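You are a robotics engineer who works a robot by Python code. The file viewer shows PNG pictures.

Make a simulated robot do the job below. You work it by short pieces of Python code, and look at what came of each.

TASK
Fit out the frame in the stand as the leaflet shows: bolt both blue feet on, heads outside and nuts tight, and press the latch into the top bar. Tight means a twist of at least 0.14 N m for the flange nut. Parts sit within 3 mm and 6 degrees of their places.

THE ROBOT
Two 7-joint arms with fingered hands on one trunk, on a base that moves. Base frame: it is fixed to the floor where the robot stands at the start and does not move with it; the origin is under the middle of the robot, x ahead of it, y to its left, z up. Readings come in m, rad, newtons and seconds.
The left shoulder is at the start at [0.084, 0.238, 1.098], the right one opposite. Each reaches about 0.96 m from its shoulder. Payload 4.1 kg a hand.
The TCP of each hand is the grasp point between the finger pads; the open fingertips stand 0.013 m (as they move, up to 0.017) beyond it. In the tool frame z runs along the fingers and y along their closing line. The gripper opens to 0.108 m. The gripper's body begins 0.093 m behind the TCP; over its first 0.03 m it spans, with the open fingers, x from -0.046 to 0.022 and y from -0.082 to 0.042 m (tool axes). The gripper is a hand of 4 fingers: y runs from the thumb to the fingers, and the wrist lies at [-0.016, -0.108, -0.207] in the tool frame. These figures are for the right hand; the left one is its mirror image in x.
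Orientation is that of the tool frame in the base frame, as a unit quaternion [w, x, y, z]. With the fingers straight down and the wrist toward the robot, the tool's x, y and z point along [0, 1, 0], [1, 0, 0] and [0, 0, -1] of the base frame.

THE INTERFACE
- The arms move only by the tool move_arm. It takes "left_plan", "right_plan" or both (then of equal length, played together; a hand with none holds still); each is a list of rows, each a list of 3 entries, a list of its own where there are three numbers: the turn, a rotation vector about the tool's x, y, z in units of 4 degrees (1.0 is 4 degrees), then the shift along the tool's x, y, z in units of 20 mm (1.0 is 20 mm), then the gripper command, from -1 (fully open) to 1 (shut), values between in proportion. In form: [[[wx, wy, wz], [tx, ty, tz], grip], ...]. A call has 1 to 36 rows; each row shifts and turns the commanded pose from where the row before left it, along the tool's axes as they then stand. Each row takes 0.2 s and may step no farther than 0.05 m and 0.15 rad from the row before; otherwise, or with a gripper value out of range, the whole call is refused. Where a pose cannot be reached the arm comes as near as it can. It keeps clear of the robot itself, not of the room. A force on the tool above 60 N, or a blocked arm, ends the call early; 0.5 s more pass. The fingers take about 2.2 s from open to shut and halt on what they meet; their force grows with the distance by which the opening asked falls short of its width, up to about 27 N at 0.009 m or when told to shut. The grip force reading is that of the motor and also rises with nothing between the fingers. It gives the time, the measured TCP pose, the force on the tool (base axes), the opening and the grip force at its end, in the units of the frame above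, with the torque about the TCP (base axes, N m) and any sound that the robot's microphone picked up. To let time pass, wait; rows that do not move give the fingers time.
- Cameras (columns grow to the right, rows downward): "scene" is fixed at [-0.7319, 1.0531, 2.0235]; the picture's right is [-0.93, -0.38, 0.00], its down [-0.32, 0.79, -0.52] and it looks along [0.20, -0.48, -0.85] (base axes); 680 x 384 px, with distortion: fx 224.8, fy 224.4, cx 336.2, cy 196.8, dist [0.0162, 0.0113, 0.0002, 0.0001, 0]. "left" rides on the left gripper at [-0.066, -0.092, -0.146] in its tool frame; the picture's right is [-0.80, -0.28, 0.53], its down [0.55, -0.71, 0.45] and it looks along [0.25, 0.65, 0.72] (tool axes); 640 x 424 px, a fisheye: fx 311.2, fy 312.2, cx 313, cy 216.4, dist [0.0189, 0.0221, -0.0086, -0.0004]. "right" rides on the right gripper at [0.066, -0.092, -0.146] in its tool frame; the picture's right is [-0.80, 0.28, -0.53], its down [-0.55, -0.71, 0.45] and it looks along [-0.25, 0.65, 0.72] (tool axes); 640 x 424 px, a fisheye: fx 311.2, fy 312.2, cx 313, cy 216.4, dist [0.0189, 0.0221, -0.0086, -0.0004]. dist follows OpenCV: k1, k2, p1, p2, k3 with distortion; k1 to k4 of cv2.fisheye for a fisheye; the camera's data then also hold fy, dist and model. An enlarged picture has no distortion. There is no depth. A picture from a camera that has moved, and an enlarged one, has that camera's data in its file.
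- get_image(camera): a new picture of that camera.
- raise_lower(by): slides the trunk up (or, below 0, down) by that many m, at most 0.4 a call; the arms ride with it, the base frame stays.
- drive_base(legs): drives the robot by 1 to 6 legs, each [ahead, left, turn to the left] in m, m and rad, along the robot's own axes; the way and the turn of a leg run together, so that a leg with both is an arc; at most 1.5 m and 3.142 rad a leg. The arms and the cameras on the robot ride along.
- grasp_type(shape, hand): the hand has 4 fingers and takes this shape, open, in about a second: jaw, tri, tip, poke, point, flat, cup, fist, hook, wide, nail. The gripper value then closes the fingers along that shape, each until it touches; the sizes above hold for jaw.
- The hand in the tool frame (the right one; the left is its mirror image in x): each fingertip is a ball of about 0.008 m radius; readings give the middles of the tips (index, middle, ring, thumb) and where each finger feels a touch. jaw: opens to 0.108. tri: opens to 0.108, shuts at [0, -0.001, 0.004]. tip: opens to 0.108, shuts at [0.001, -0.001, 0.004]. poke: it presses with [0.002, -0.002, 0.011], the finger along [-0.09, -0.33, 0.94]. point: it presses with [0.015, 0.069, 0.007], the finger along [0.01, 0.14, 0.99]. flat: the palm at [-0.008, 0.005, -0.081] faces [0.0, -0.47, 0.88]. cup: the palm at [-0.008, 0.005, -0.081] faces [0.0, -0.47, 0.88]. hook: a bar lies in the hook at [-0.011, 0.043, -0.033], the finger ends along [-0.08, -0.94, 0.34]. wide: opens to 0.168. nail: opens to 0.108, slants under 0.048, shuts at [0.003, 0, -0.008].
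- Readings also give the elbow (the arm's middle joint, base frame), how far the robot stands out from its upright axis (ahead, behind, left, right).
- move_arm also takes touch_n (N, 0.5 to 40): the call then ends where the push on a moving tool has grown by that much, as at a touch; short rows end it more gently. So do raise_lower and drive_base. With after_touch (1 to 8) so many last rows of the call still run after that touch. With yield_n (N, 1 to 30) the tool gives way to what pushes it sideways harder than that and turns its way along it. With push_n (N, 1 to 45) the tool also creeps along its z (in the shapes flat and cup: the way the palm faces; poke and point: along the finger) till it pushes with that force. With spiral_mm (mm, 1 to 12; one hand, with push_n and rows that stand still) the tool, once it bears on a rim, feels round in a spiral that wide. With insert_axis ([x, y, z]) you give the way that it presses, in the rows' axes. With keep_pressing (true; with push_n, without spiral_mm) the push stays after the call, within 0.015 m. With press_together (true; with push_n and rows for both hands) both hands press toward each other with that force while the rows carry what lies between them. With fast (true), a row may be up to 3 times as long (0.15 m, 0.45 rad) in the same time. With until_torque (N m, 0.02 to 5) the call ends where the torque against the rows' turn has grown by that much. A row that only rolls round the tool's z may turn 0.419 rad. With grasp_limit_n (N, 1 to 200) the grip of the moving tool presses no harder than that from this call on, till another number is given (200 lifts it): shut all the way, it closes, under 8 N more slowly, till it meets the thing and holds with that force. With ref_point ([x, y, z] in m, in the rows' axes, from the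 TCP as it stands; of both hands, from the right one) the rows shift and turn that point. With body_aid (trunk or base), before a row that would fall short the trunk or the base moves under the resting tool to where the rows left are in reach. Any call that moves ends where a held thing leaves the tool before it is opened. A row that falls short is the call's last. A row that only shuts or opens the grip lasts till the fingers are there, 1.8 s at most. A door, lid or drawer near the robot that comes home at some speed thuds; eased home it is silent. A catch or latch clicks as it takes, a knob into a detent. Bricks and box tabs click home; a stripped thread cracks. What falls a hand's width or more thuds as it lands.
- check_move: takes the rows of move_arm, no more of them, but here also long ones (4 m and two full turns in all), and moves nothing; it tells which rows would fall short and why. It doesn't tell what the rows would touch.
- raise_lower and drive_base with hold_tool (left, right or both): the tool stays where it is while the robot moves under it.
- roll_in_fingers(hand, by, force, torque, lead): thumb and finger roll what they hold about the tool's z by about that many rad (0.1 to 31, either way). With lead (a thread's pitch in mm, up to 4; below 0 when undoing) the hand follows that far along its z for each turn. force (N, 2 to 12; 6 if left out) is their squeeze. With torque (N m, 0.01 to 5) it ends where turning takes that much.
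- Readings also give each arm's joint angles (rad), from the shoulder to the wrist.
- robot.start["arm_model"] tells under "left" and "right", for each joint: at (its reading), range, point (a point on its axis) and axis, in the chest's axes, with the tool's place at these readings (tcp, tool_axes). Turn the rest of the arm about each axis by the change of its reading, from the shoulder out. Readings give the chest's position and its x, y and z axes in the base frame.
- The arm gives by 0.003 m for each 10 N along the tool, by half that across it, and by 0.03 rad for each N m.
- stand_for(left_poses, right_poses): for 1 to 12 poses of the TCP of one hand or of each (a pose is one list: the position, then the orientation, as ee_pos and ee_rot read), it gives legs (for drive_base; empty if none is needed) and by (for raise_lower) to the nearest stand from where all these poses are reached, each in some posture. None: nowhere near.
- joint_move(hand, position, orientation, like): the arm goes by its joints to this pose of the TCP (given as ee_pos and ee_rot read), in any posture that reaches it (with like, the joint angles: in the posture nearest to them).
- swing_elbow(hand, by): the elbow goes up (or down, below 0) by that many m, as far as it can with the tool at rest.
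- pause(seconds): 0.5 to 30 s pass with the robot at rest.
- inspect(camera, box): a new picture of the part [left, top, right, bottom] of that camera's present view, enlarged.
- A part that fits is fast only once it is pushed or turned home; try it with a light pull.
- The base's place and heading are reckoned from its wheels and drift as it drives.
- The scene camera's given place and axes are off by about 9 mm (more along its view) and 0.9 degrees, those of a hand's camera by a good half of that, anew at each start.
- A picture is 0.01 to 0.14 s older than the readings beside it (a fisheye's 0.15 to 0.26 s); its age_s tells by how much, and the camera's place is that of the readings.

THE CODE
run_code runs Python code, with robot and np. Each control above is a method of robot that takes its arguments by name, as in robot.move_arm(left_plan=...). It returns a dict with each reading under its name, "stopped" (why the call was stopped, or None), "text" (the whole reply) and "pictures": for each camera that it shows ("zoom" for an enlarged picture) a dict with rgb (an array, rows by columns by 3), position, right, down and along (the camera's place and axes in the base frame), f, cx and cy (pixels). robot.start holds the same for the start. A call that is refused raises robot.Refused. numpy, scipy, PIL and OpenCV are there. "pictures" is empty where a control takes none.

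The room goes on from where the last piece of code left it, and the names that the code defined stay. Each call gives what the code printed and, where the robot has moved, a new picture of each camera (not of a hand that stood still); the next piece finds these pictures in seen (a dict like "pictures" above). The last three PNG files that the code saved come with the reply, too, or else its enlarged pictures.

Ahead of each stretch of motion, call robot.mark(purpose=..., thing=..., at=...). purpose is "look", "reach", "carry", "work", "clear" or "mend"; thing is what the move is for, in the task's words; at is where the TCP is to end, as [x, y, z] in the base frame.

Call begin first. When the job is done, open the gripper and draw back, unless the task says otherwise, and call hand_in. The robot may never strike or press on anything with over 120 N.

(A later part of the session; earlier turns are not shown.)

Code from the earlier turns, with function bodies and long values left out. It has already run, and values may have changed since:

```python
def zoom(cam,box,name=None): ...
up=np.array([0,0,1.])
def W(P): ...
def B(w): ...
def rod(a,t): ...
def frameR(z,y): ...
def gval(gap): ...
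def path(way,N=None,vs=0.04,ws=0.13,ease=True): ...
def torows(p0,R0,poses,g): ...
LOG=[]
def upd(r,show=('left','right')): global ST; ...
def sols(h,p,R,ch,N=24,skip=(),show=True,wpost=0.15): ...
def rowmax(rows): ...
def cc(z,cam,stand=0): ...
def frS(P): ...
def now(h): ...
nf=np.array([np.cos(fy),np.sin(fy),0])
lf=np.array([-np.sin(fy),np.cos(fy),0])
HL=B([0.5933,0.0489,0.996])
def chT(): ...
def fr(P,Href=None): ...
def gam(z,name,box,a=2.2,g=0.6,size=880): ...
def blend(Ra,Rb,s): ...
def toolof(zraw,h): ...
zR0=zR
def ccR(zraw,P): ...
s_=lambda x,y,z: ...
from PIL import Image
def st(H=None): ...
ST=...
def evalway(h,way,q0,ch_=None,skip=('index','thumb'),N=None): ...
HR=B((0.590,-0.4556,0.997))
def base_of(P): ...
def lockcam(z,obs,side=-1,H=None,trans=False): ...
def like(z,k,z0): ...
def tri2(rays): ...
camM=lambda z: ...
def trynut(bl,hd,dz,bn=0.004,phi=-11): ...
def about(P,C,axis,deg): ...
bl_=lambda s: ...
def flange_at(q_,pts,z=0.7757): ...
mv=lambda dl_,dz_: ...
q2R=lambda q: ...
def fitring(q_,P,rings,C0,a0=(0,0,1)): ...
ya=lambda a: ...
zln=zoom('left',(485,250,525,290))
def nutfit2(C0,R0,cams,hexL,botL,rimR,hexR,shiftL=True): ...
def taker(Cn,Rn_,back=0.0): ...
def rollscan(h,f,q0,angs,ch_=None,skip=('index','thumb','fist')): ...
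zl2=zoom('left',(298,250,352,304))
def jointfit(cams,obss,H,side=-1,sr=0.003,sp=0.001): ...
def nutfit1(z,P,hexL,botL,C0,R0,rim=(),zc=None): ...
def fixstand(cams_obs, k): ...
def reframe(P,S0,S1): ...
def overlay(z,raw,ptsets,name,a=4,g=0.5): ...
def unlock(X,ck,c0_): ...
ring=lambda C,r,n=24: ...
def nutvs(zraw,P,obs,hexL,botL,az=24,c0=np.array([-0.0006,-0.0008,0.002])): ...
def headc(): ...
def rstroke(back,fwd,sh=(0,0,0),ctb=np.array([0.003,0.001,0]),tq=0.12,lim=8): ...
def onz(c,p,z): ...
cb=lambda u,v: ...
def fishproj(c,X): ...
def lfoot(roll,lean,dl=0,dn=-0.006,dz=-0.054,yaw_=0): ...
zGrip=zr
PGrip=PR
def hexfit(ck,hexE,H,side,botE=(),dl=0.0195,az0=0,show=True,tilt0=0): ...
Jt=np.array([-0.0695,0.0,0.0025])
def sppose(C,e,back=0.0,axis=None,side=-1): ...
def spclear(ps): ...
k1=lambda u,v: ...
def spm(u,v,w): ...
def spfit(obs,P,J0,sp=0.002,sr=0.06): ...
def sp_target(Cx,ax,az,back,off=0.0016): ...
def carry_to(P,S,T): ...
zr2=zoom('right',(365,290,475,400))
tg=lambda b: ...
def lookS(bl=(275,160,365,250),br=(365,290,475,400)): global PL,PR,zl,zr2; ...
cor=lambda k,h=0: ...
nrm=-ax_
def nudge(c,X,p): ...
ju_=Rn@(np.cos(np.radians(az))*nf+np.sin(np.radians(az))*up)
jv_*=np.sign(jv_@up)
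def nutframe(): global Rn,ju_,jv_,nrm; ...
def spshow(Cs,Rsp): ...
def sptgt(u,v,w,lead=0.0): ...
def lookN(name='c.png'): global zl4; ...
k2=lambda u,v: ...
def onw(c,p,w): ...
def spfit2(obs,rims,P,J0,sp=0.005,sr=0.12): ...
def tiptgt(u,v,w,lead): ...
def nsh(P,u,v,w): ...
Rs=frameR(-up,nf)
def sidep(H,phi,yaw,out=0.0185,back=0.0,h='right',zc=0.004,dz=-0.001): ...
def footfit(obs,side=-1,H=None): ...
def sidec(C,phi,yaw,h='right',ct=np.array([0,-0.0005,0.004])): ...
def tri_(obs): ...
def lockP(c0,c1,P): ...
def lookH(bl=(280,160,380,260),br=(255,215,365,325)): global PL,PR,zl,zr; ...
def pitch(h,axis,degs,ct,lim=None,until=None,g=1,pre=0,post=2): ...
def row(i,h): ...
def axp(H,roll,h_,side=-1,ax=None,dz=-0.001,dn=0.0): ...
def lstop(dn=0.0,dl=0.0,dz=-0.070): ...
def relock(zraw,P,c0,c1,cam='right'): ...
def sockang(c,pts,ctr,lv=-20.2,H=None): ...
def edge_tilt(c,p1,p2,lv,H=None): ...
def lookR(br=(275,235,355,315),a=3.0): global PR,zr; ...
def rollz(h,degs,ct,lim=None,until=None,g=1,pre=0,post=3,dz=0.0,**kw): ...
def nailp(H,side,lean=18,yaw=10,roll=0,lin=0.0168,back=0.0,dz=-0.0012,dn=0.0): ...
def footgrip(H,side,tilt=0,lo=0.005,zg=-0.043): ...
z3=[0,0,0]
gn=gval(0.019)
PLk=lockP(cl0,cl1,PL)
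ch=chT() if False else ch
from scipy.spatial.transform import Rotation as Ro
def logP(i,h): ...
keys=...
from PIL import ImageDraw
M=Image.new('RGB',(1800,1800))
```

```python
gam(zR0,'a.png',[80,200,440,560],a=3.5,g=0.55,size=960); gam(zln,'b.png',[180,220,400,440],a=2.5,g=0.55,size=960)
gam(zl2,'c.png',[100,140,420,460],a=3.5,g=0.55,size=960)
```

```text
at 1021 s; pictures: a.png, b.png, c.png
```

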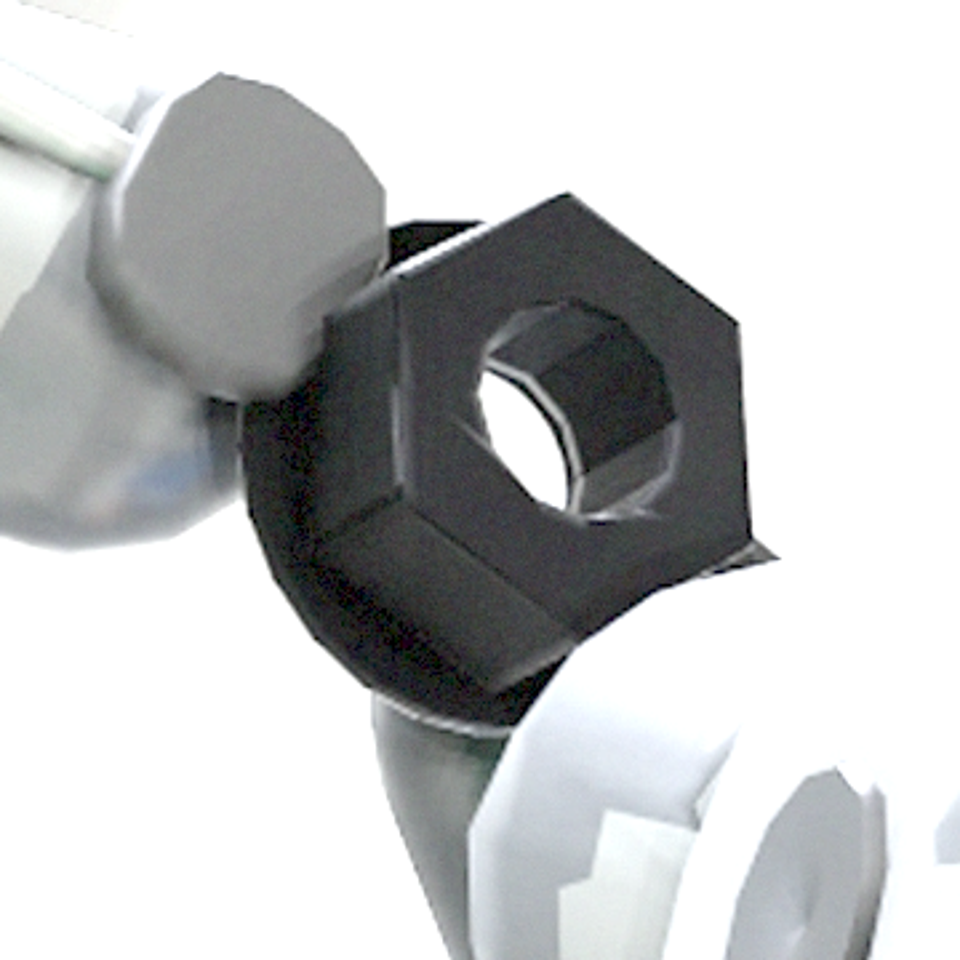

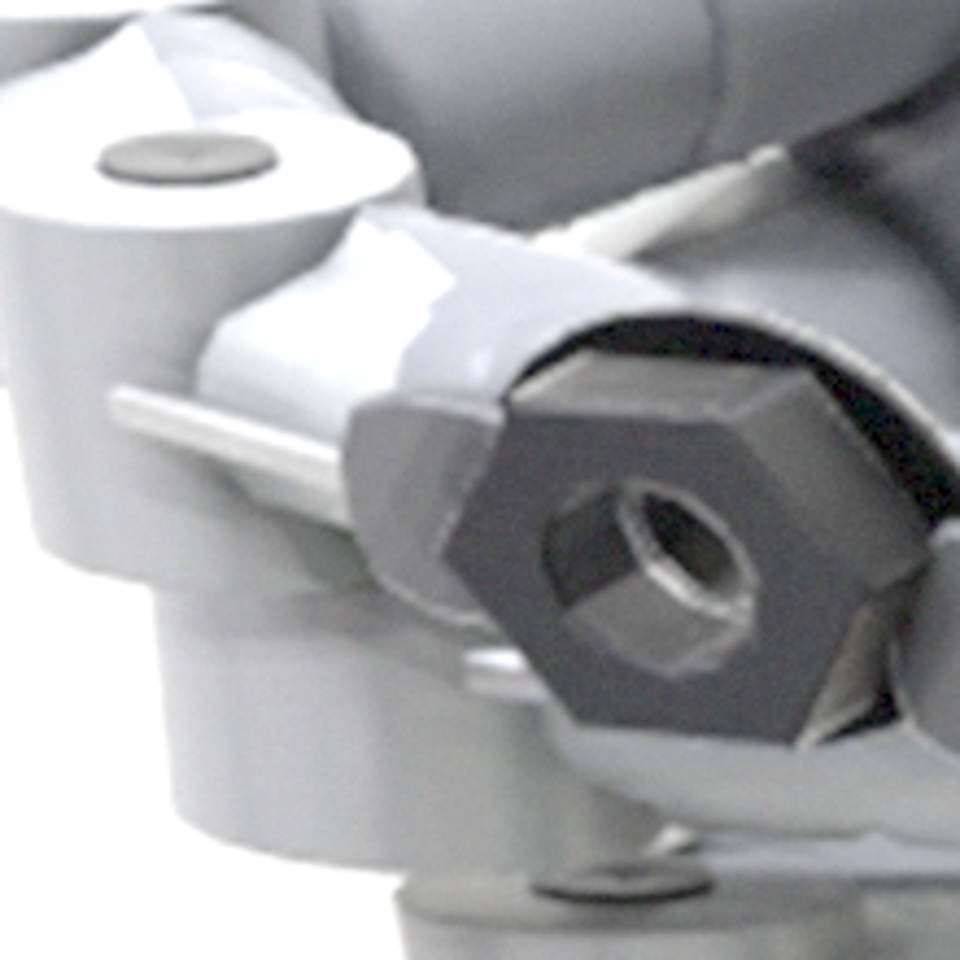

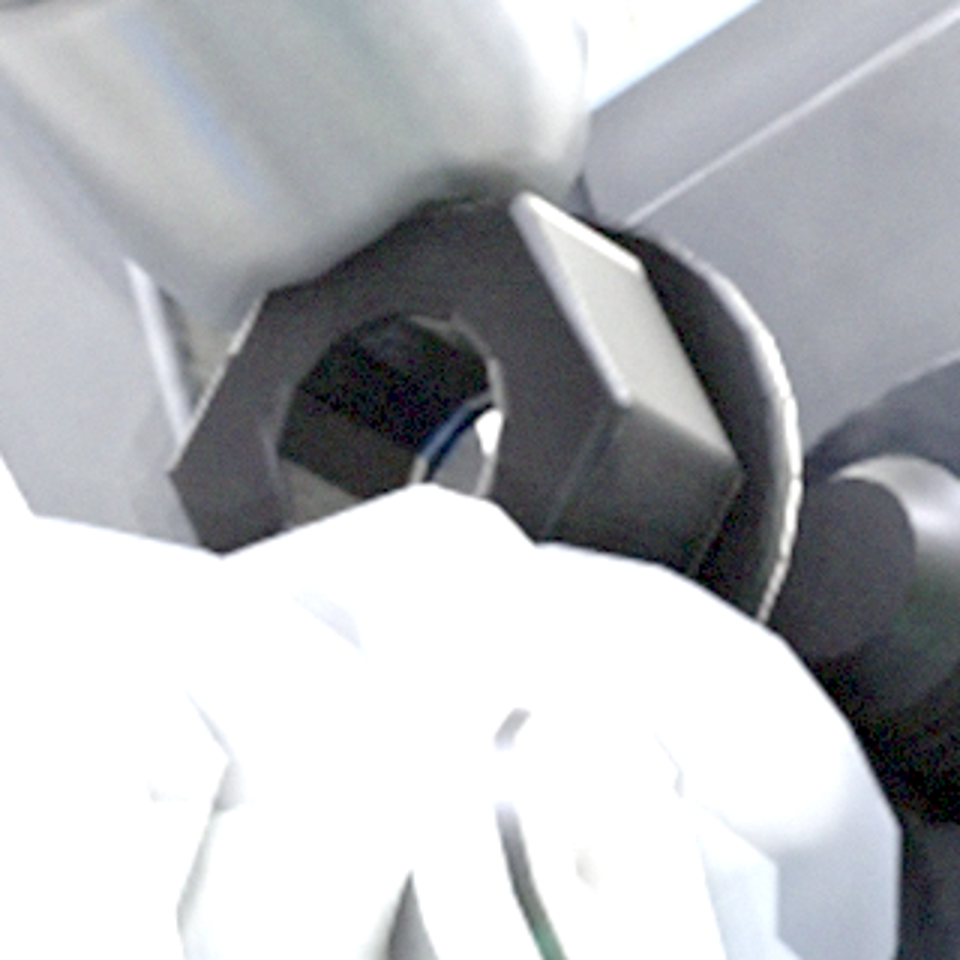

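```python
PRn=now('right'); PLn=PLk
above=(B([0.732,-0.590,0.828]),Rs)
wayR=[PRn,(PRn[0]-0.028*lf,PRn[1]),(B([0.64,-0.56,0.92]),blend(PRn[1],Rs,0.4)),(B([0.715,-0.60,0.86]),blend(PRn[1],Rs,0.9)),above]
hov=lfoot(20,5,dn=-0.009,dl=0.030)
wayL=[PLn,(PLn[0]-0.018*PLn[1][:,2],PLn[1]),hov]
psR=evalway('right',wayR,ST['right_joint angles'],N=15); psL=evalway('left',wayL,ST['left_joint angles'],N=9)
rowsR=[[z3,z3,gval(0.056)]]+torows(*PRn,psR,gval(0.06))
rowsL=torows(*PLn,psL,np.linspace(gn,gval(0.05),9)); rowsL+=[[z3,z3,gval(0.05)]]*(len(rowsR)-len(rowsL))
print(rowmax(rowsR),rowmax(rowsL))
robot.mark(purpose='reach',thing='spanner',at=base_of(above[0]))
upd(robot.move_arm(left_plan=rowsL,right_plan=rowsR))
upd(robot.grasp_type(shape='tri',hand='right'),())
upd(robot.grasp_type(shape='tip',hand='left'),())
zr=zoom('right',(160,190,380,410)); PR=toolof(zr,'right')[0]; gam(zr,'a.png',[0,0,640,640],a=1.4,g=0.8,size=960); print(W(PR[0]))
gam(zGrip,'b.png',[0,0,640,640],a=1.4,g=0.8,size=960); print(W(PGrip[0]))
```

```text
right 15 err 0.000 margin 0.35 [ 0.34  0.98 -0.58  2.16  1.   -0.14  1.58] clear (np.float64(0.03), 'cam', 'footR') 14 qend [ 1.04  0.99 -1.14  1.81  0.76 -1.17  1.18] elbow [ 0.38 -0.84  1.04]
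left 9 err 0.000 margin 0.82 [ 0.78  0.64 -1.25  1.69  0.82  0.89  0.61] clear (np.float64(0.038), 'fist', 'legR') 0 qend [ 0.78  0.64 -1.25  1.69  0.82  0.89  0.61] elbow [0.36 0.06 0.89]
(np.float64(0.11948148632670329), np.float64(0.019458035666429258)) (np.float64(0.067014775370645), np.float64(0.009596573169687919))
t 1028.4 stopped: None
left W [ 0.5692 -0.382   0.9444] F(W) [0.6308 0.0456 0.6   ] T(W) [ 0.0194 -0.0049 -0.01  ] gap 0.0495 gf 0.1 elbowW [0.3506 0.0784 0.9287] q [0.874, 0.686, -1.386, 1.737, 0.974, 0.974, 0.497]
right W [ 0.7267 -0.5628  0.8292] F(W) [-1.3072  0.5396 -0.9   ] T(W) [0.0122 0.0072 0.    ] gap 0.0624 gf 0.0 elbowW [ 0.3774 -0.8282  1.0545] q [1.082, 1.011, -1.211, 1.827, 0.763, -1.147, 1.222]
  > left joints allow a turn about the tool's z of: [6.283, -4.189]
  > right joints allow a turn about the tool's z of: [2.618, -2.269]
t 1029.3 stopped: None
t 1030.2 stopped: None
[ 0.7326 -0.5908  0.8285]
[ 0.7288 -0.5854  0.7843]
at 1030 s; pictures: scene, right, left, a.png, b.png
```

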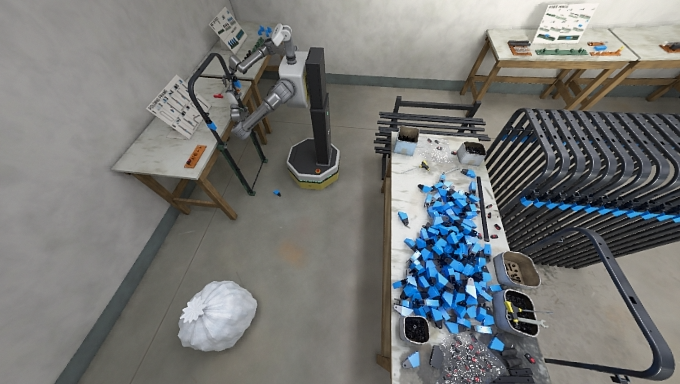

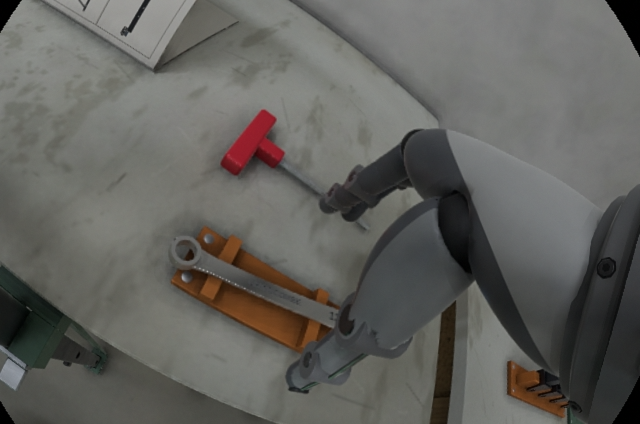

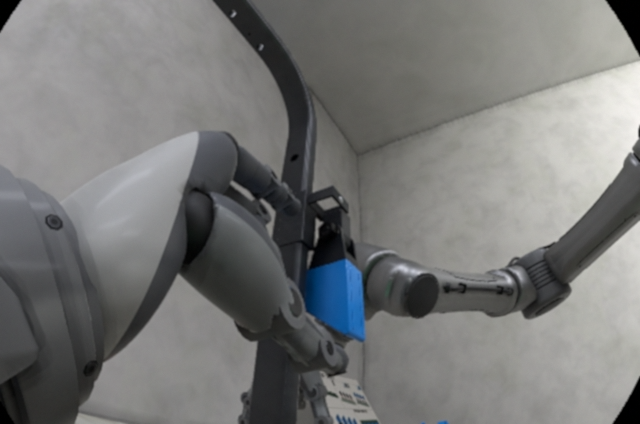

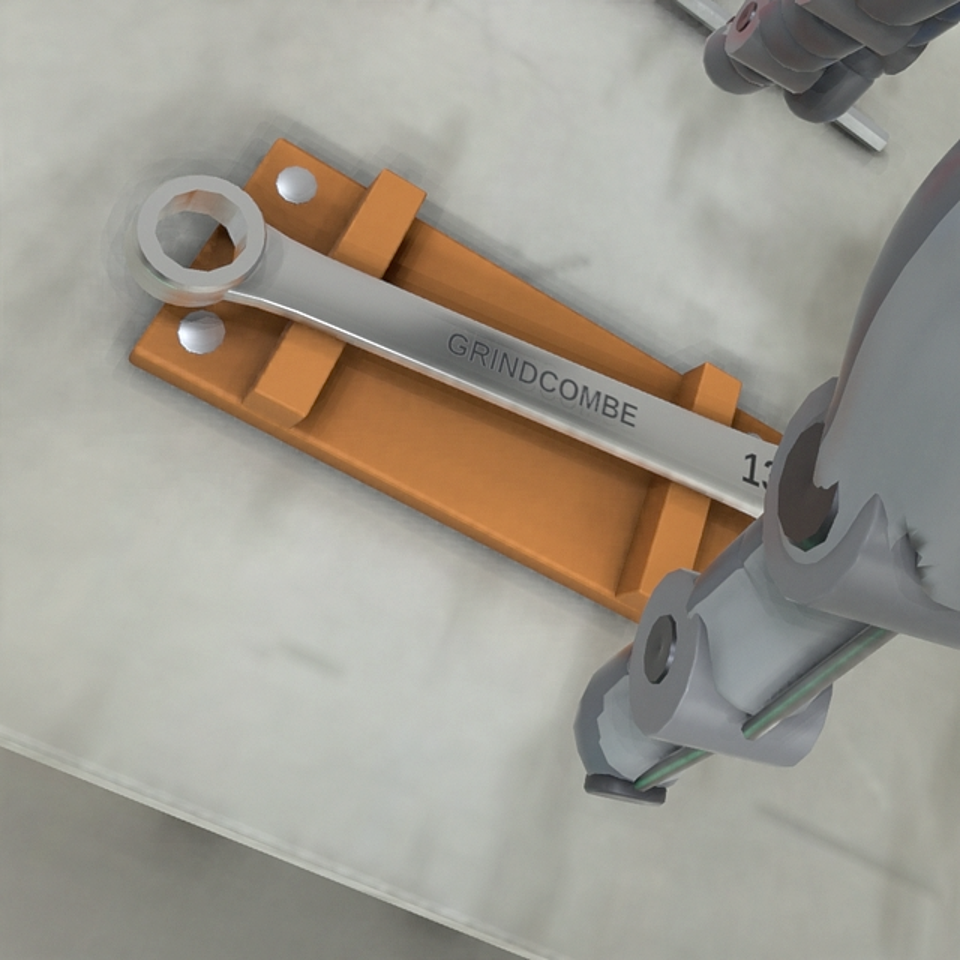

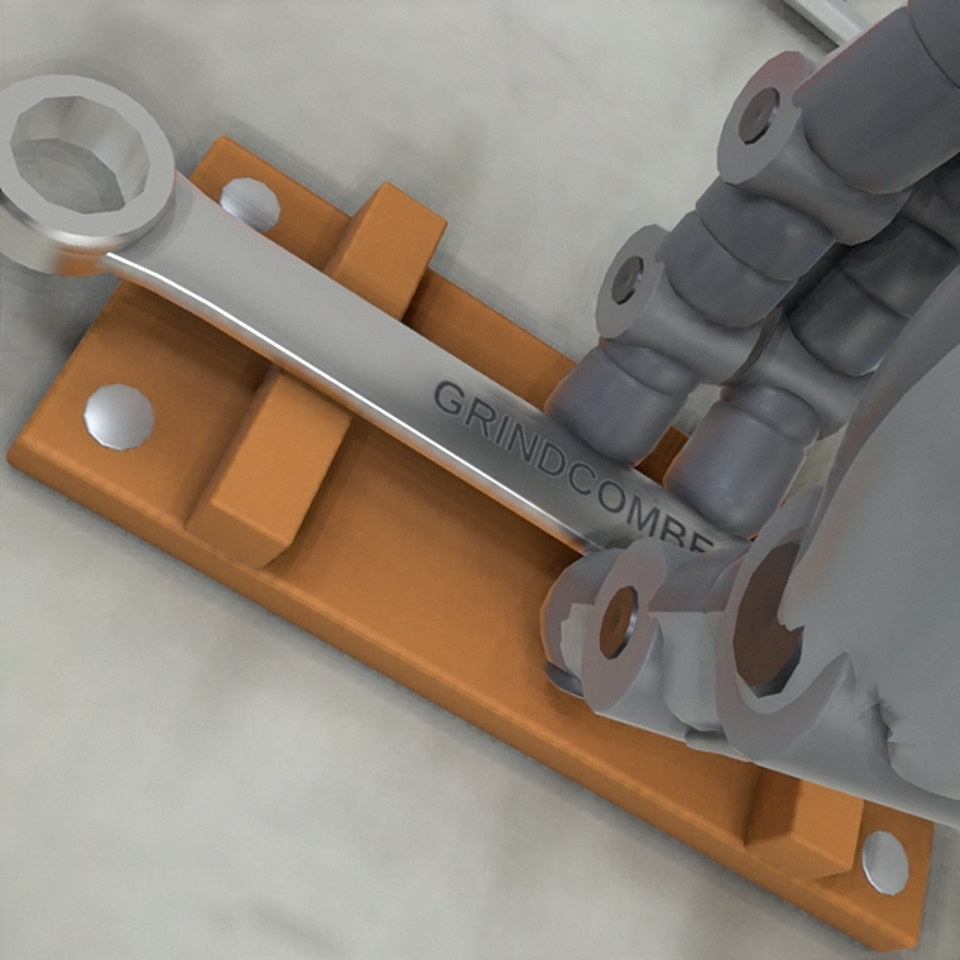

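```python
cN=ccR(zr,PR); cG=ccR(zGrip,PGrip)
for k,a,b in [('screw3',(201,333),(119,415)),('screw4',(296,185),(251,204)),('riba',(385,169),(387,182)),('ribb',(426,192),(446,220))]:
    X,e=tri_([(cN,a),(cG,b)]); zz=0.780 if 'rib' in k else 0.7705
    print(k,W(X).round(4),e,'| now',W(onz(cN,a,zz)).round(4),'then',W(onz(cG,b,zz)).round(4))
old={k:onz(cG,p,zz) for k,p,zz in [('ring',(74,153),0.788),('G',(448,399),0.785),('E',(695,553),0.785)]}
new={k:onz(cN,p,zz) for k,p,zz in [('ring',(201,231),0.788),('G',(457,347),0.785),('E',(629,415),0.785)]}
for k in old: print(k,W(old[k]).round(4),(PGrip[1].T@(old[k]-PGrip[0])*1000).round(1),W(new[k]).round(4))
a0,a1=old['ring']-old['E'],new['ring']-new['E']; print(np.linalg.norm(a0),np.linalg.norm(a1))
dth=np.arctan2(a1[1],a1[0])-np.arctan2(a0[1],a0[0]); print(np.degrees(dth))
```

```text
screw3 [ 0.7066 -0.5237  0.7828] [np.float64(0.2), np.float64(0.2)] | now [ 0.711  -0.5242  0.7705] then [ 0.7128 -0.5244  0.7705]
screw4 [ 0.7396 -0.5241  0.7801] [np.float64(0.0), np.float64(0.0)] | now [ 0.7446 -0.5245  0.7705] then [ 0.7464 -0.5248  0.7705]
riba [ 0.7479 -0.536   0.7871] [np.float64(0.0), np.float64(0.0)] | now [ 0.7521 -0.5368  0.78  ] then [ 0.7537 -0.5371  0.78  ]
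ribb [ 0.7489 -0.5449  0.786 ] [np.float64(0.1), np.float64(0.1)] | now [ 0.7524 -0.5459  0.78  ] then [ 0.7537 -0.5461  0.78  ]
ring [ 0.7274 -0.5051  0.788 ] [80.3 -1.5 -3.7] [ 0.7196 -0.5149  0.788 ]
G [ 0.7277 -0.5543  0.785 ] [31.1 -1.1 -0.7] [ 0.7249 -0.5634  0.785 ]
E [ 0.7275 -0.5907  0.785 ] [-5.3 -1.3 -0.8] [ 0.7298 -0.6003  0.785 ]
0.08562847491150949 0.08607819749903818
6.7868329185281775
at 1030 s; pictures: none, as the robot has not moved
```

```python
Rg=rod(up,dth)@PGrip[1]; TG=(new['E']+0.0007*nf+Rg@np.array([0.0053,0.0013,0.0008]),Rg)
print(W(TG[0]),W(onz(cN,(706,362),0.78)),W(onz(cN,(643,597),0.78)))
PLn=now('left'); hov2=lfoot(20,5,dn=-0.009,dl=0.005)
psR=path([PR,(TG[0]+0.018*up,Rg)],N=6)+path([(TG[0]+0.018*up,Rg),TG],N=5)
psL=[PLn]*4+path([PLn,hov2],N=7)
rowsR=torows(*PR,psR,list(np.linspace(-0.75,gval(0.024),8))+[gval(0.024)]*3); rowsL=torows(*PLn,psL,list(np.linspace(-0.75,gval(0.004),10))+[gval(0.004)])
robot.mark(purpose='reach',thing='spanner',at=base_of(TG[0]))
upd(robot.move_arm(left_plan=rowsL,right_plan=rowsR))
zr=zoom('right',(200,170,380,350)); PR=toolof(zr,'right')[0]; gam(zr,'a.png',[0,0,640,640],a=1.4,g=0.8,size=960); print(W(PR[0]),ST['right_fingertips'])
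zl=zoom('left',(275,160,365,250)); PL=toolof(zl,'left')[0]; gam(zl,'b.png',[0,0,640,640],a=2.2,g=0.6,size=960)
```

```text
[ 0.7312 -0.5949  0.7842] [ 0.7515 -0.6157  0.78  ] [ 0.7019 -0.6167  0.78  ]
t 1032.8 stopped: None
left W [ 0.5705 -0.4087  0.9428] F(W) [ 1.2369 -0.0057 -0.5   ] T(W) [-0.0025 -0.0097 -0.06  ] gap 0.0079 gf 3.9 elbowW [0.3579 0.0596 0.9209] q [0.89, 0.635, -1.391, 1.719, 0.998, 0.955, 0.461]
right W [ 0.7258 -0.5685  0.7857] F(W) [ 0.0209 -0.7277  0.8   ] T(W) [0.   0.   0.01] gap 0.0252 gf 0.0 elbowW [ 0.3715 -0.8331  1.0366] q [1.026, 1.012, -1.248, 1.782, 0.738, -0.986, 1.108]
  > left joints allow a turn about the tool's z of: [6.283, -4.189]
  > right joints allow a turn about the tool's z of: [2.618, -2.094]
[ 0.7313 -0.595   0.7845] [[0.009, 0.019, 0.0036], [-0.0093, 0.0198, 0.0036], [-0.027, -0.0069, -0.0605], [-0.0015, -0.0195, 0.0024]]
at 1034 s; pictures: scene, right, left, a.png, b.png
```

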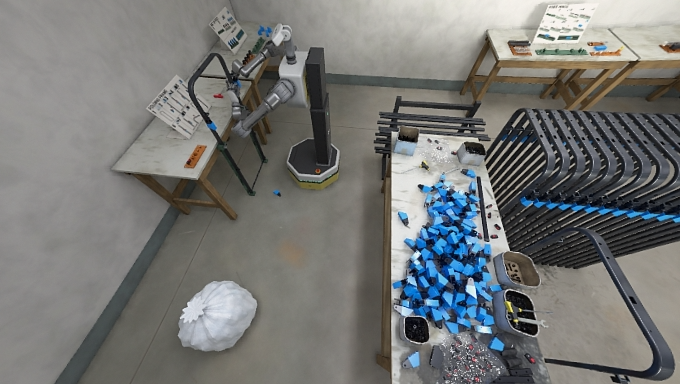

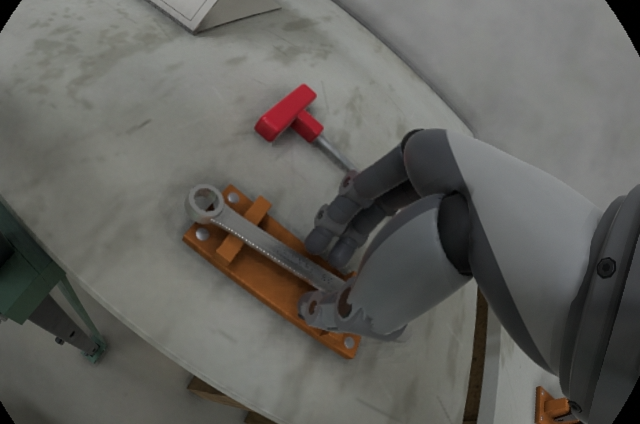

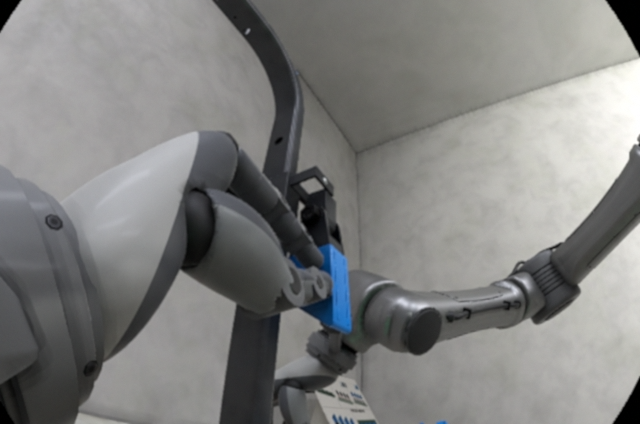

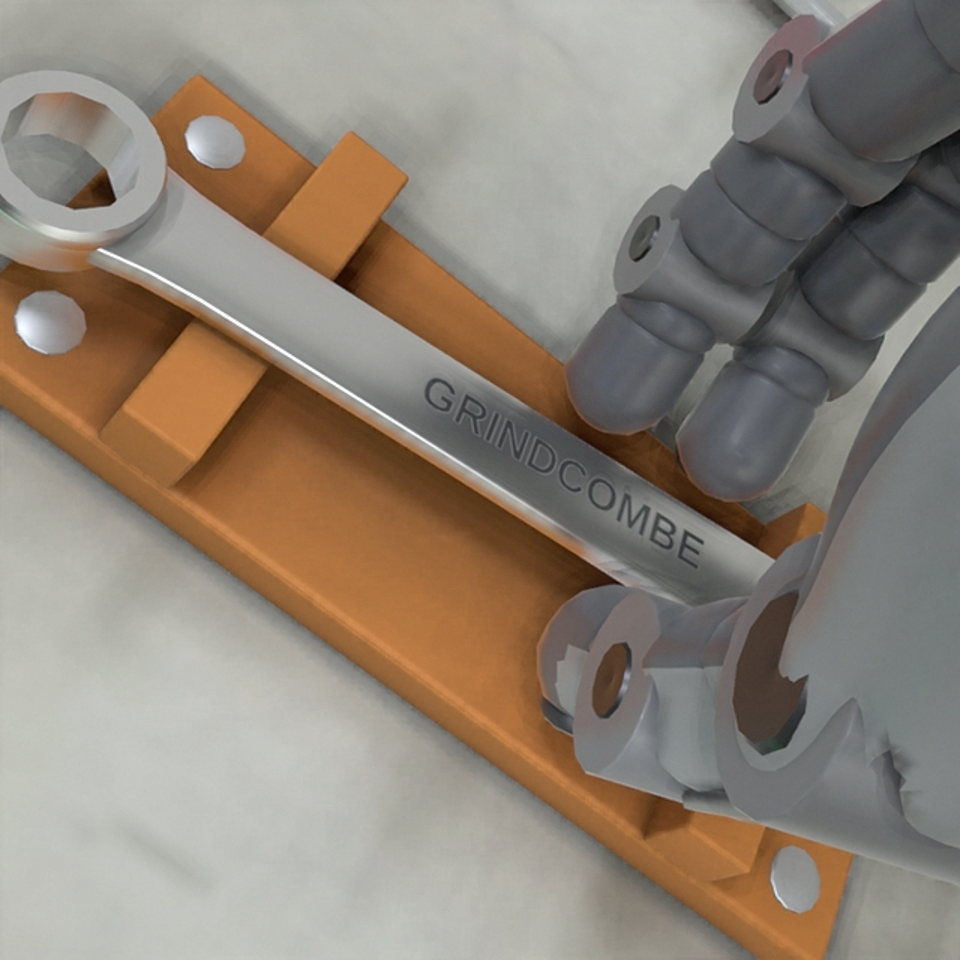

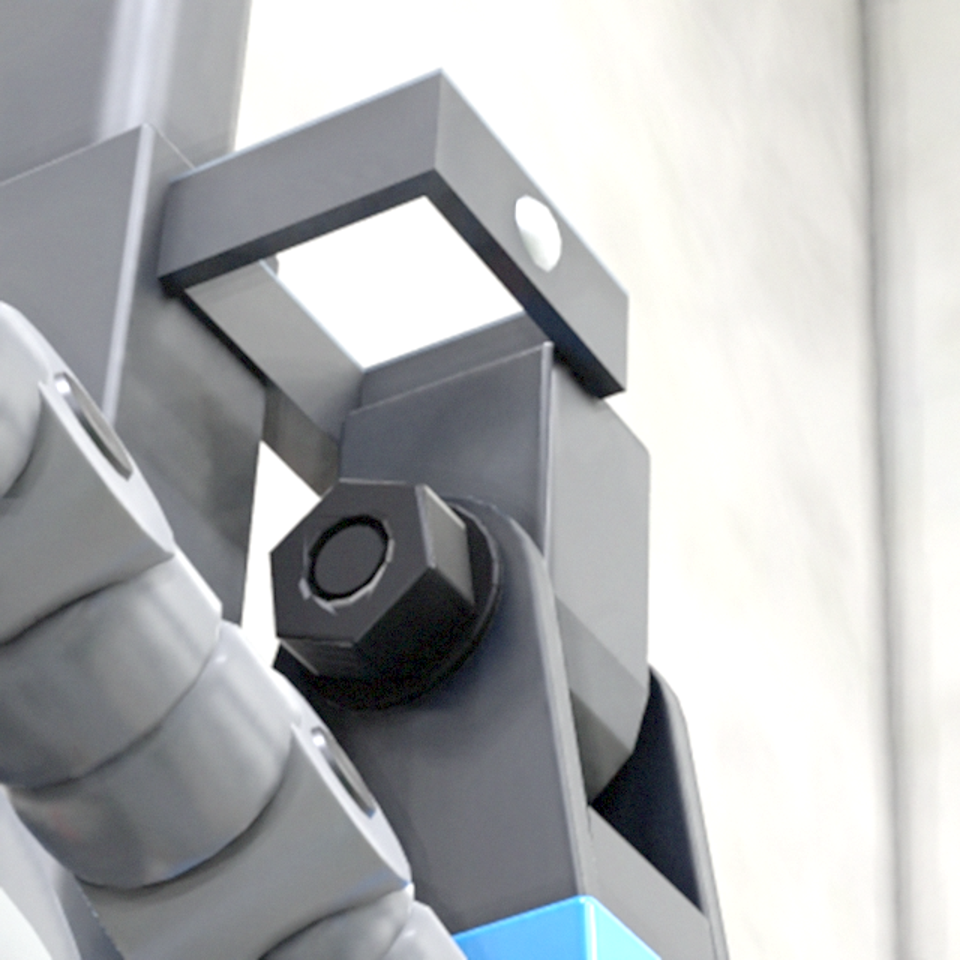

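```python
cl0=cc(zl,'left',8); cLk=lockcam(cl0,{'b':(441,69),'bb':(436,169),'a':(628,294),'ab':(625,389),'db':(159,277),'kfi':(548,342),'stfi':(147,123)},-1,HR)
Cx,ax_,azd=hexfit(cLk,[(339,481),(417,486),(428,567),(356,641),(277,636),(270,554)],HR,-1,botE=[(465,521),(473,600)],dl=0.020)
robot.mark(purpose='carry',thing='spanner',at=base_of(HR-0.09*nf+0.015*lf+0.03*up))
upd(robot.move_arm(right_plan=[[z3,s_(0.5,0,0.7),gval(0.021)],[z3,z3,1.0],[z3,z3,1.0],[z3,s_(0,0,-4),1.0],[z3,s_(0,0,-8),1.0],[z3,s_(0,0,-8),1.0]],grasp_limit_n=9),('right',)); print(ST['right_fingertips'])
zr=zoom('right',(190,160,380,350)); PR=toolof(zr,'right')[0]; gam(zr,'a.png',[0,0,640,640],a=1.4,g=0.8,size=960)
```

```text
res [0.14 0.35 0.4  0.11 0.42 0.43 0.28] rot [ 0.11 -0.06 -0.08] shift [-1.   0.5  0.5]
hex end [-0.2 19.8 -2.4] tilt about n -1.7, about up -1.1, corner at 22.1 res 2.0
t 1036.2 stopped: None
right W [ 0.7263 -0.5667  0.804 ] F(W) [ 0.0285  0.9215 -1.7   ] T(W) [-0.0169  0.0146  0.03  ] gap 0.0104 gf 9.2 elbowW [ 0.368  -0.8351  1.0507] q [1.049, 1.026, -1.234, 1.803, 0.771, -1.012, 1.098]
  > right_touch: [[0.01, 0.0067, 0.0038], [-0.0094, 0.0061, 0.0045], -, [0.0002, -0.0072, 0.0032]]
  > right joints allow a turn about the tool's z of: [2.443, -2.094]
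[[0.0086, 0.0113, 0.0046], [-0.0103, 0.0102, 0.0036], [-0.0273, -0.006, -0.0678], [0.0006, -0.0148, 0.0036]]
at 1037 s; pictures: scene, right, a.png
```

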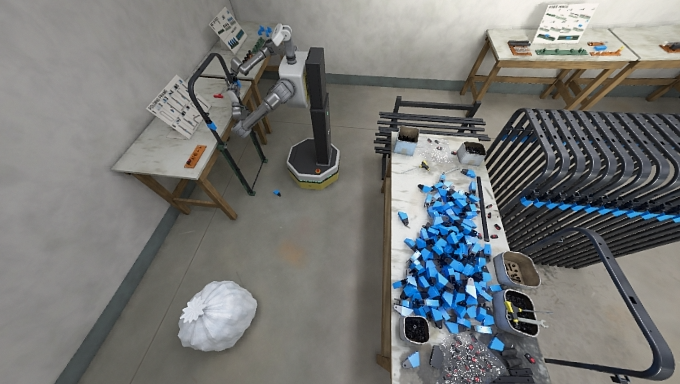

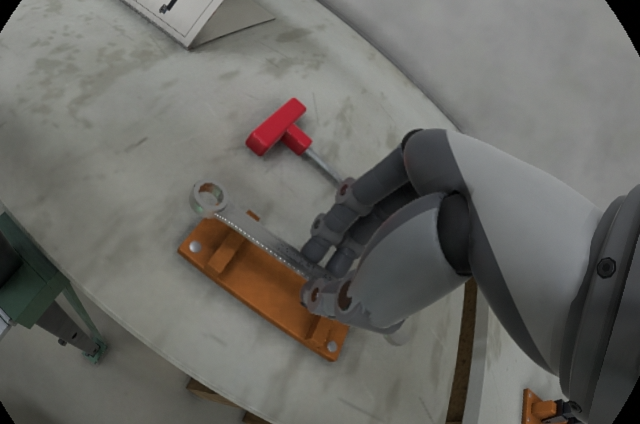

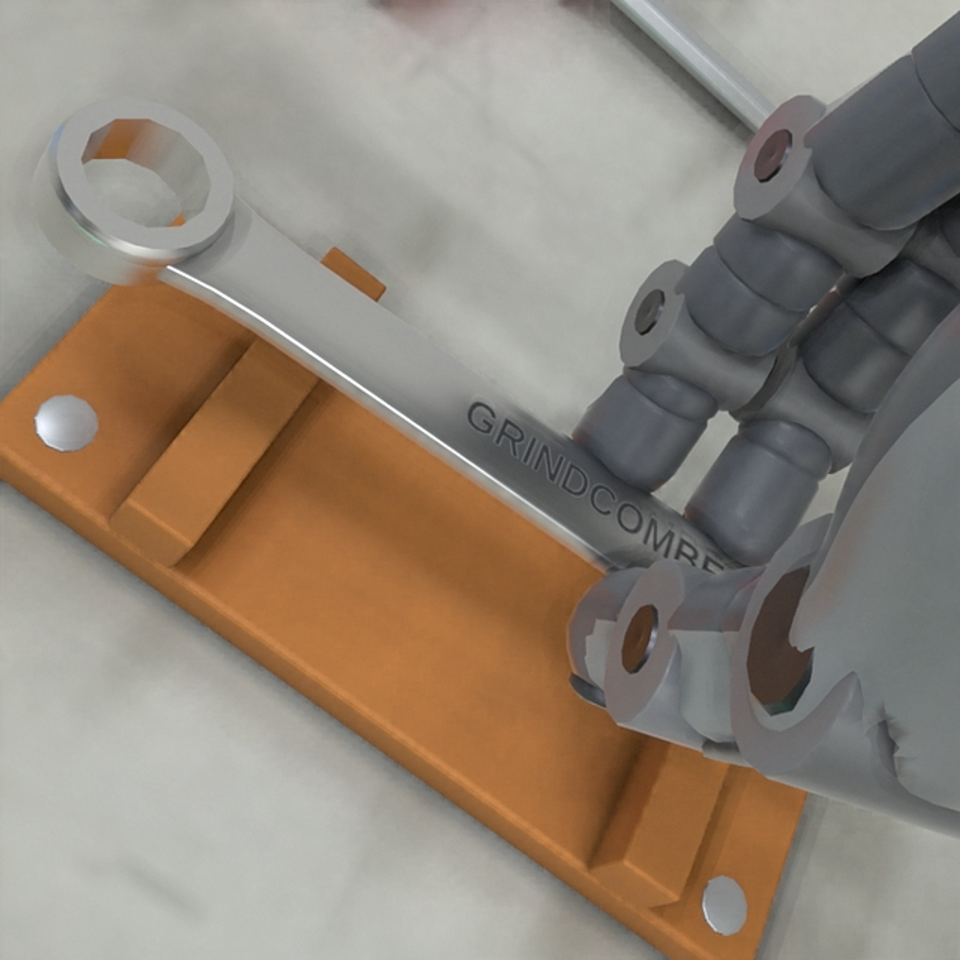

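```python
az=azd-30; nutframe()
NC=HR+0.018*lf-0.0015*up
TS=sppose(NC,16-az,0.027); print(fr(TS[0],HR))
way=[PR,(B([0.705,-0.605,0.85]),blend(PR[1],TS[1],0.1)),(B([0.56,-0.605,0.94]),blend(PR[1],TS[1],0.6)),(B([0.48,-0.53,1.0]),blend(PR[1],TS[1],0.92)),(TS[0]-0.018*nf-0.012*lf,TS[1]),TS]
pr=evalway('right',way,ST['right_joint angles'],skip=(),N=22); c_=spclear(pr[:-2]); print(c_)
if c_[0]>0.003:
    upd(robot.move_arm(right_plan=torows(PR[0],PR[1],pr,1.0)),('right',)); st(HR)
    lookS(bl=(280,160,400,280),br=(180,150,440,410))
    zl3=zoom('left',(290,40,600,330)); gam(zl3,'c.png',[0,0,640,640],a=1.3,g=0.65,size=960)
```

```text
[-90.3  15.5  30.4]
right 22 err 0.000 margin 0.30 [ 0.26  1.14 -0.72  2.22  0.6   0.65  0.96] clear (np.float64(0.032), 'fist', 'footR') 21 qend [ 0.38  0.96 -0.77  2.17  0.57  0.57  0.95] elbow [ 0.23 -0.88  0.9 ]
(np.float64(0.009), 'sp', 'footR', 19)
t 1044.8 stopped: None
right W [ 0.4906 -0.4191  1.0284] F(W) [-0.2679 -0.2413 -0.3   ] T(W) [-0.0048  0.0219  0.02  ] gap 0.0107 gf 9.2 elbowW [ 0.2298 -0.8748  0.9044] q [0.386, 0.981, -0.775, 2.196, 0.616, 0.56, 0.909]
  > right_touch: [[0.0084, 0.0069, 0.0037], [-0.0087, 0.005, 0.0027], -, [-0.0002, -0.0089, 0.003]]
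  > right joints allow a turn about the tool's z of: [1.047, -6.283]
left [ -9.6  23.8 -53.9] gap 0.0048 gf 0.1 F [-0.07  0.12  0.2 ] T [ 0.02 -0.01  0.03] touch None
right [-89.3  15.4  31.4] gap 0.0107 gf 9.2 F [-0.27 -0.24 -0.3 ] T [-0.    0.02  0.02] touch [[0.0084, 0.0069, 0.0037], [-0.0087, 0.005, 0.0027], None, [-0.0002, -0.0089, 0.003]]
at 1046 s; pictures: scene, right, a.png, b.png, c.png
```

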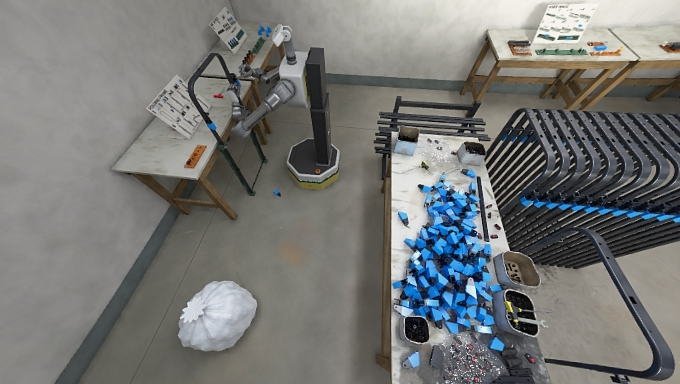

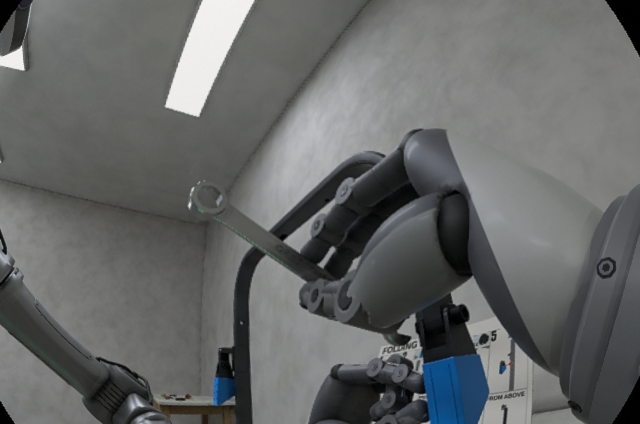

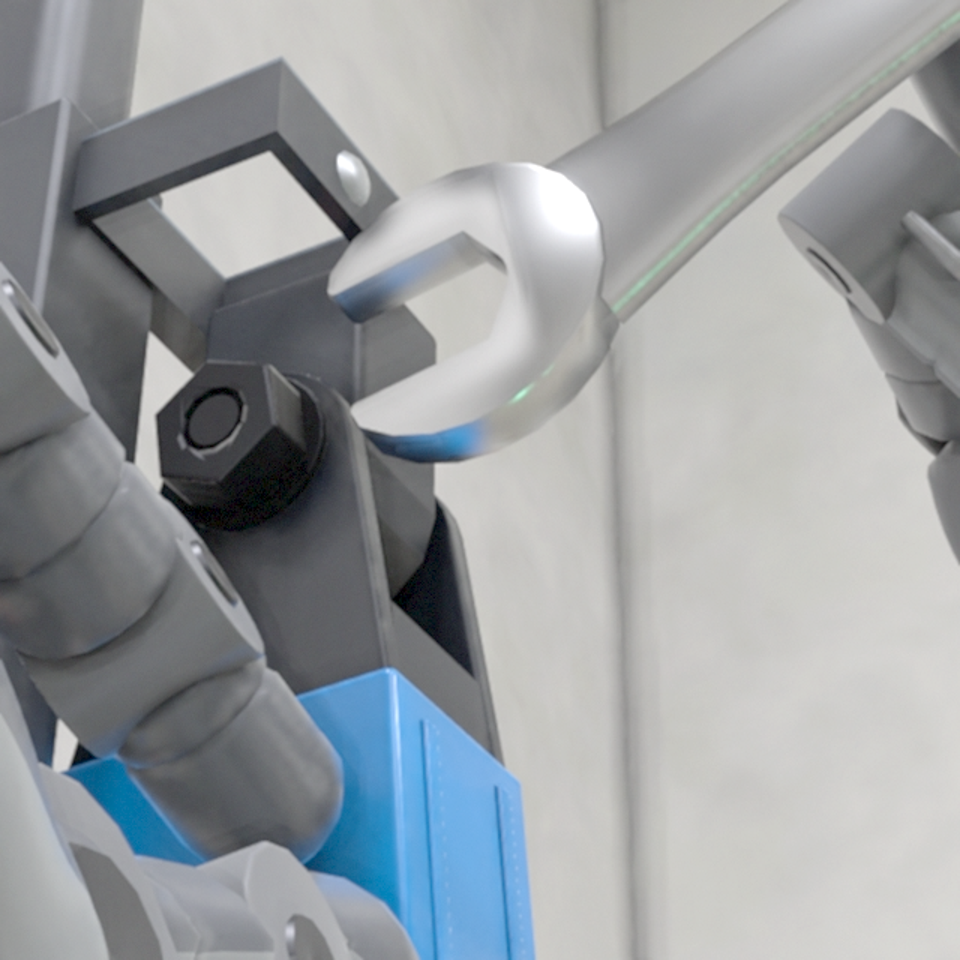

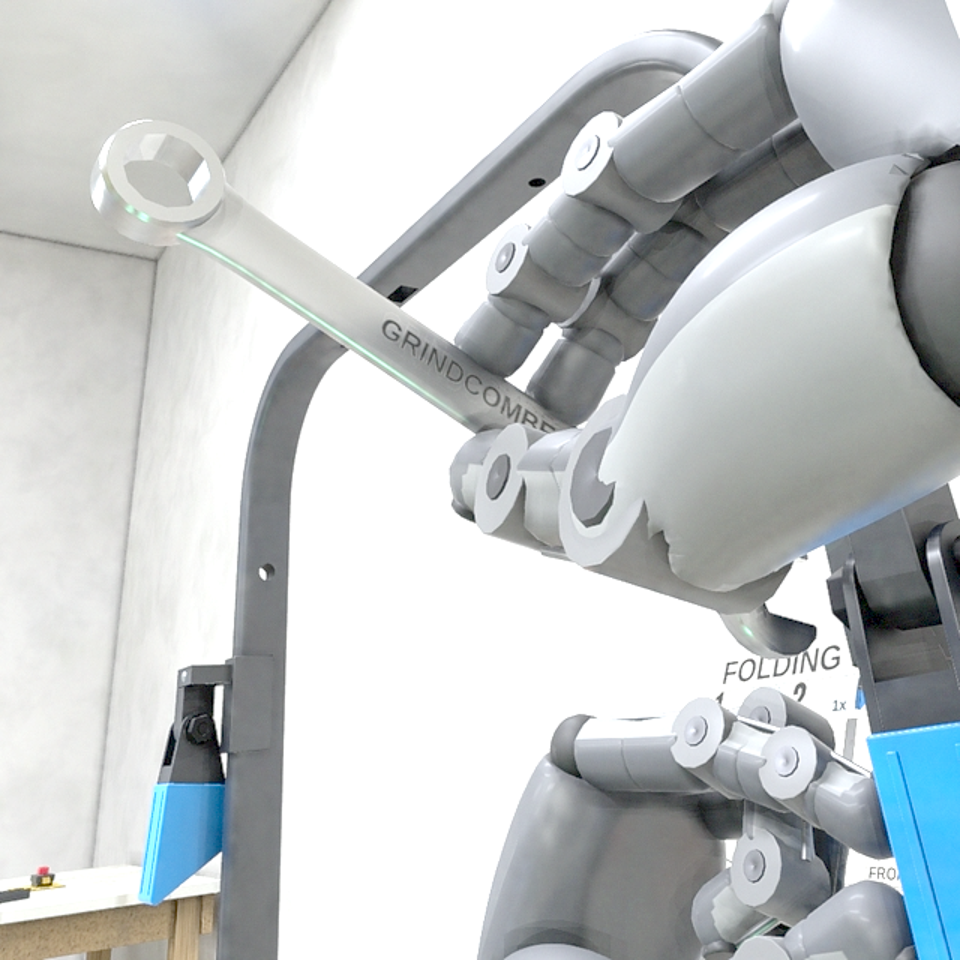

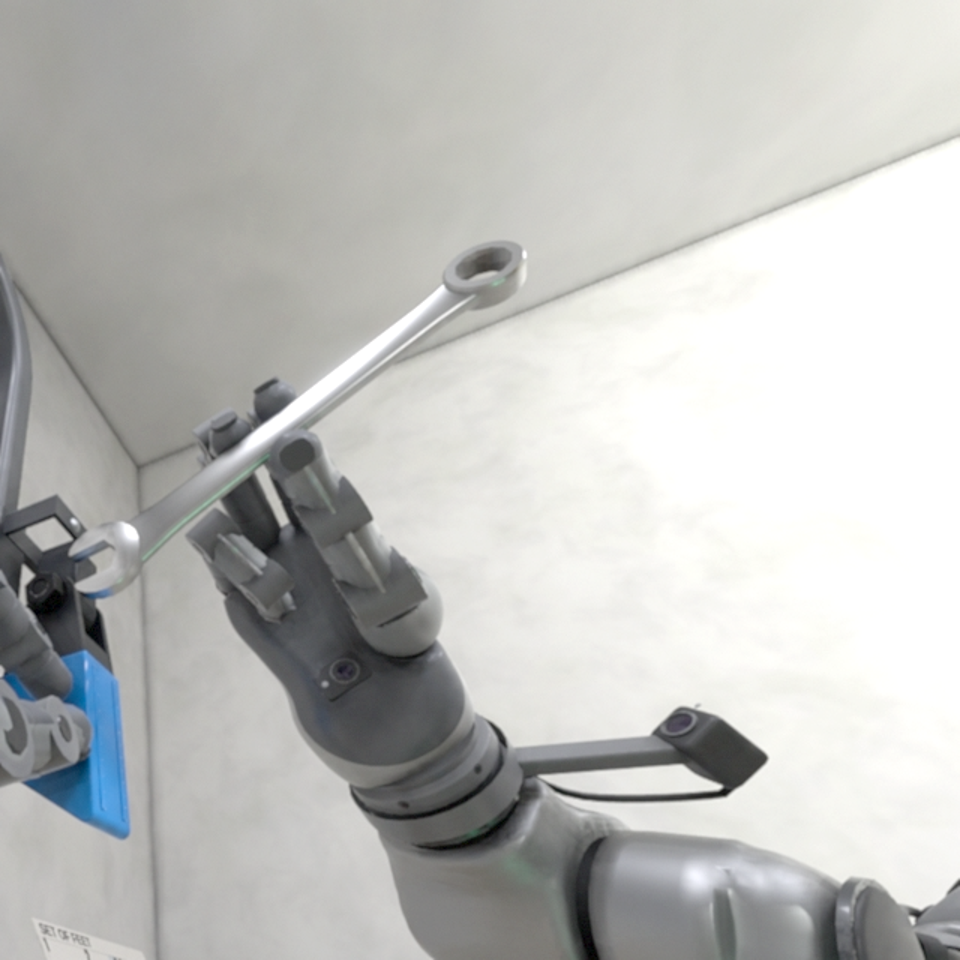

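```python
cL0=cc(zl,'left',8); cLk=lockcam(cL0,{'b':(282,58),'bb':(278,132),'db':(73,212),'stfi':(64,98)},-1,HR)
Cx,ax_,azd=hexfit(cLk,[(207,361),(265,364),(274,425),(220,481),(162,478),(157,415)],HR,-1,botE=[(301,391),(307,450)],dl=0.020)
az=azd-30; nutframe()
c3=like(cc(zl3,'left',8),cLk,cL0); cR2=ccR(zr2,PR)
obs=[(cLk,(333,293),spm(10.2,7,3)),(cLk,(464,232),spm(-3.75,6.65,3)),(cLk,(487,338),spm(-3.75,-6.65,3)),(cLk,(352,407),spm(10.2,-7,3)),(cLk,(358,322),spm(10.2,7,-3)),(cLk,(490,260),spm(-3.75,6.65,-3)),
     (c3,(484,266),np.array([0.149,0,0.0045])),(cR2,(165,171),np.array([0.149,0,-0.0045])),(cR2,(816,623),spm(10.2,-7,-3))]
Cs,Rsp=spfit(obs,PR,Jt)
def uvw(C): d=(C-Cx)*1000; return np.array([d@ju_,d@jv_,d@nrm]).round(1)
print('seat u,v,w from the hex end',uvw(Cs))
zq=zoom('right',(385,290,475,380)); gam(zq,'a.png',[0,0,640,640],a=2.2,g=0.55,size=960)
```

```text
res [0.19 0.26 0.29 0.43] rot [ 0.07 -0.11 -0.07] shift [-0.5 -0.3  1.2]
hex end [-0.2 19.8 -2.3] tilt about n -2.6, about up -1.5, corner at 22.3 res 1.6
res [0.6  0.49 0.43 0.29 0.2  0.41 0.47 2.84 1.83] seat in tool [-71.6  -3.1   4.5] rot [3.8 1.3 1.7] | seat [-26.1  20.1   0.2] jaw angle -9.8 normal [-0.039  0.998 -0.051]
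seat u,v,w from the hex end [-26.   -1.   -0.5]
at 1050 s; pictures: a.png
```

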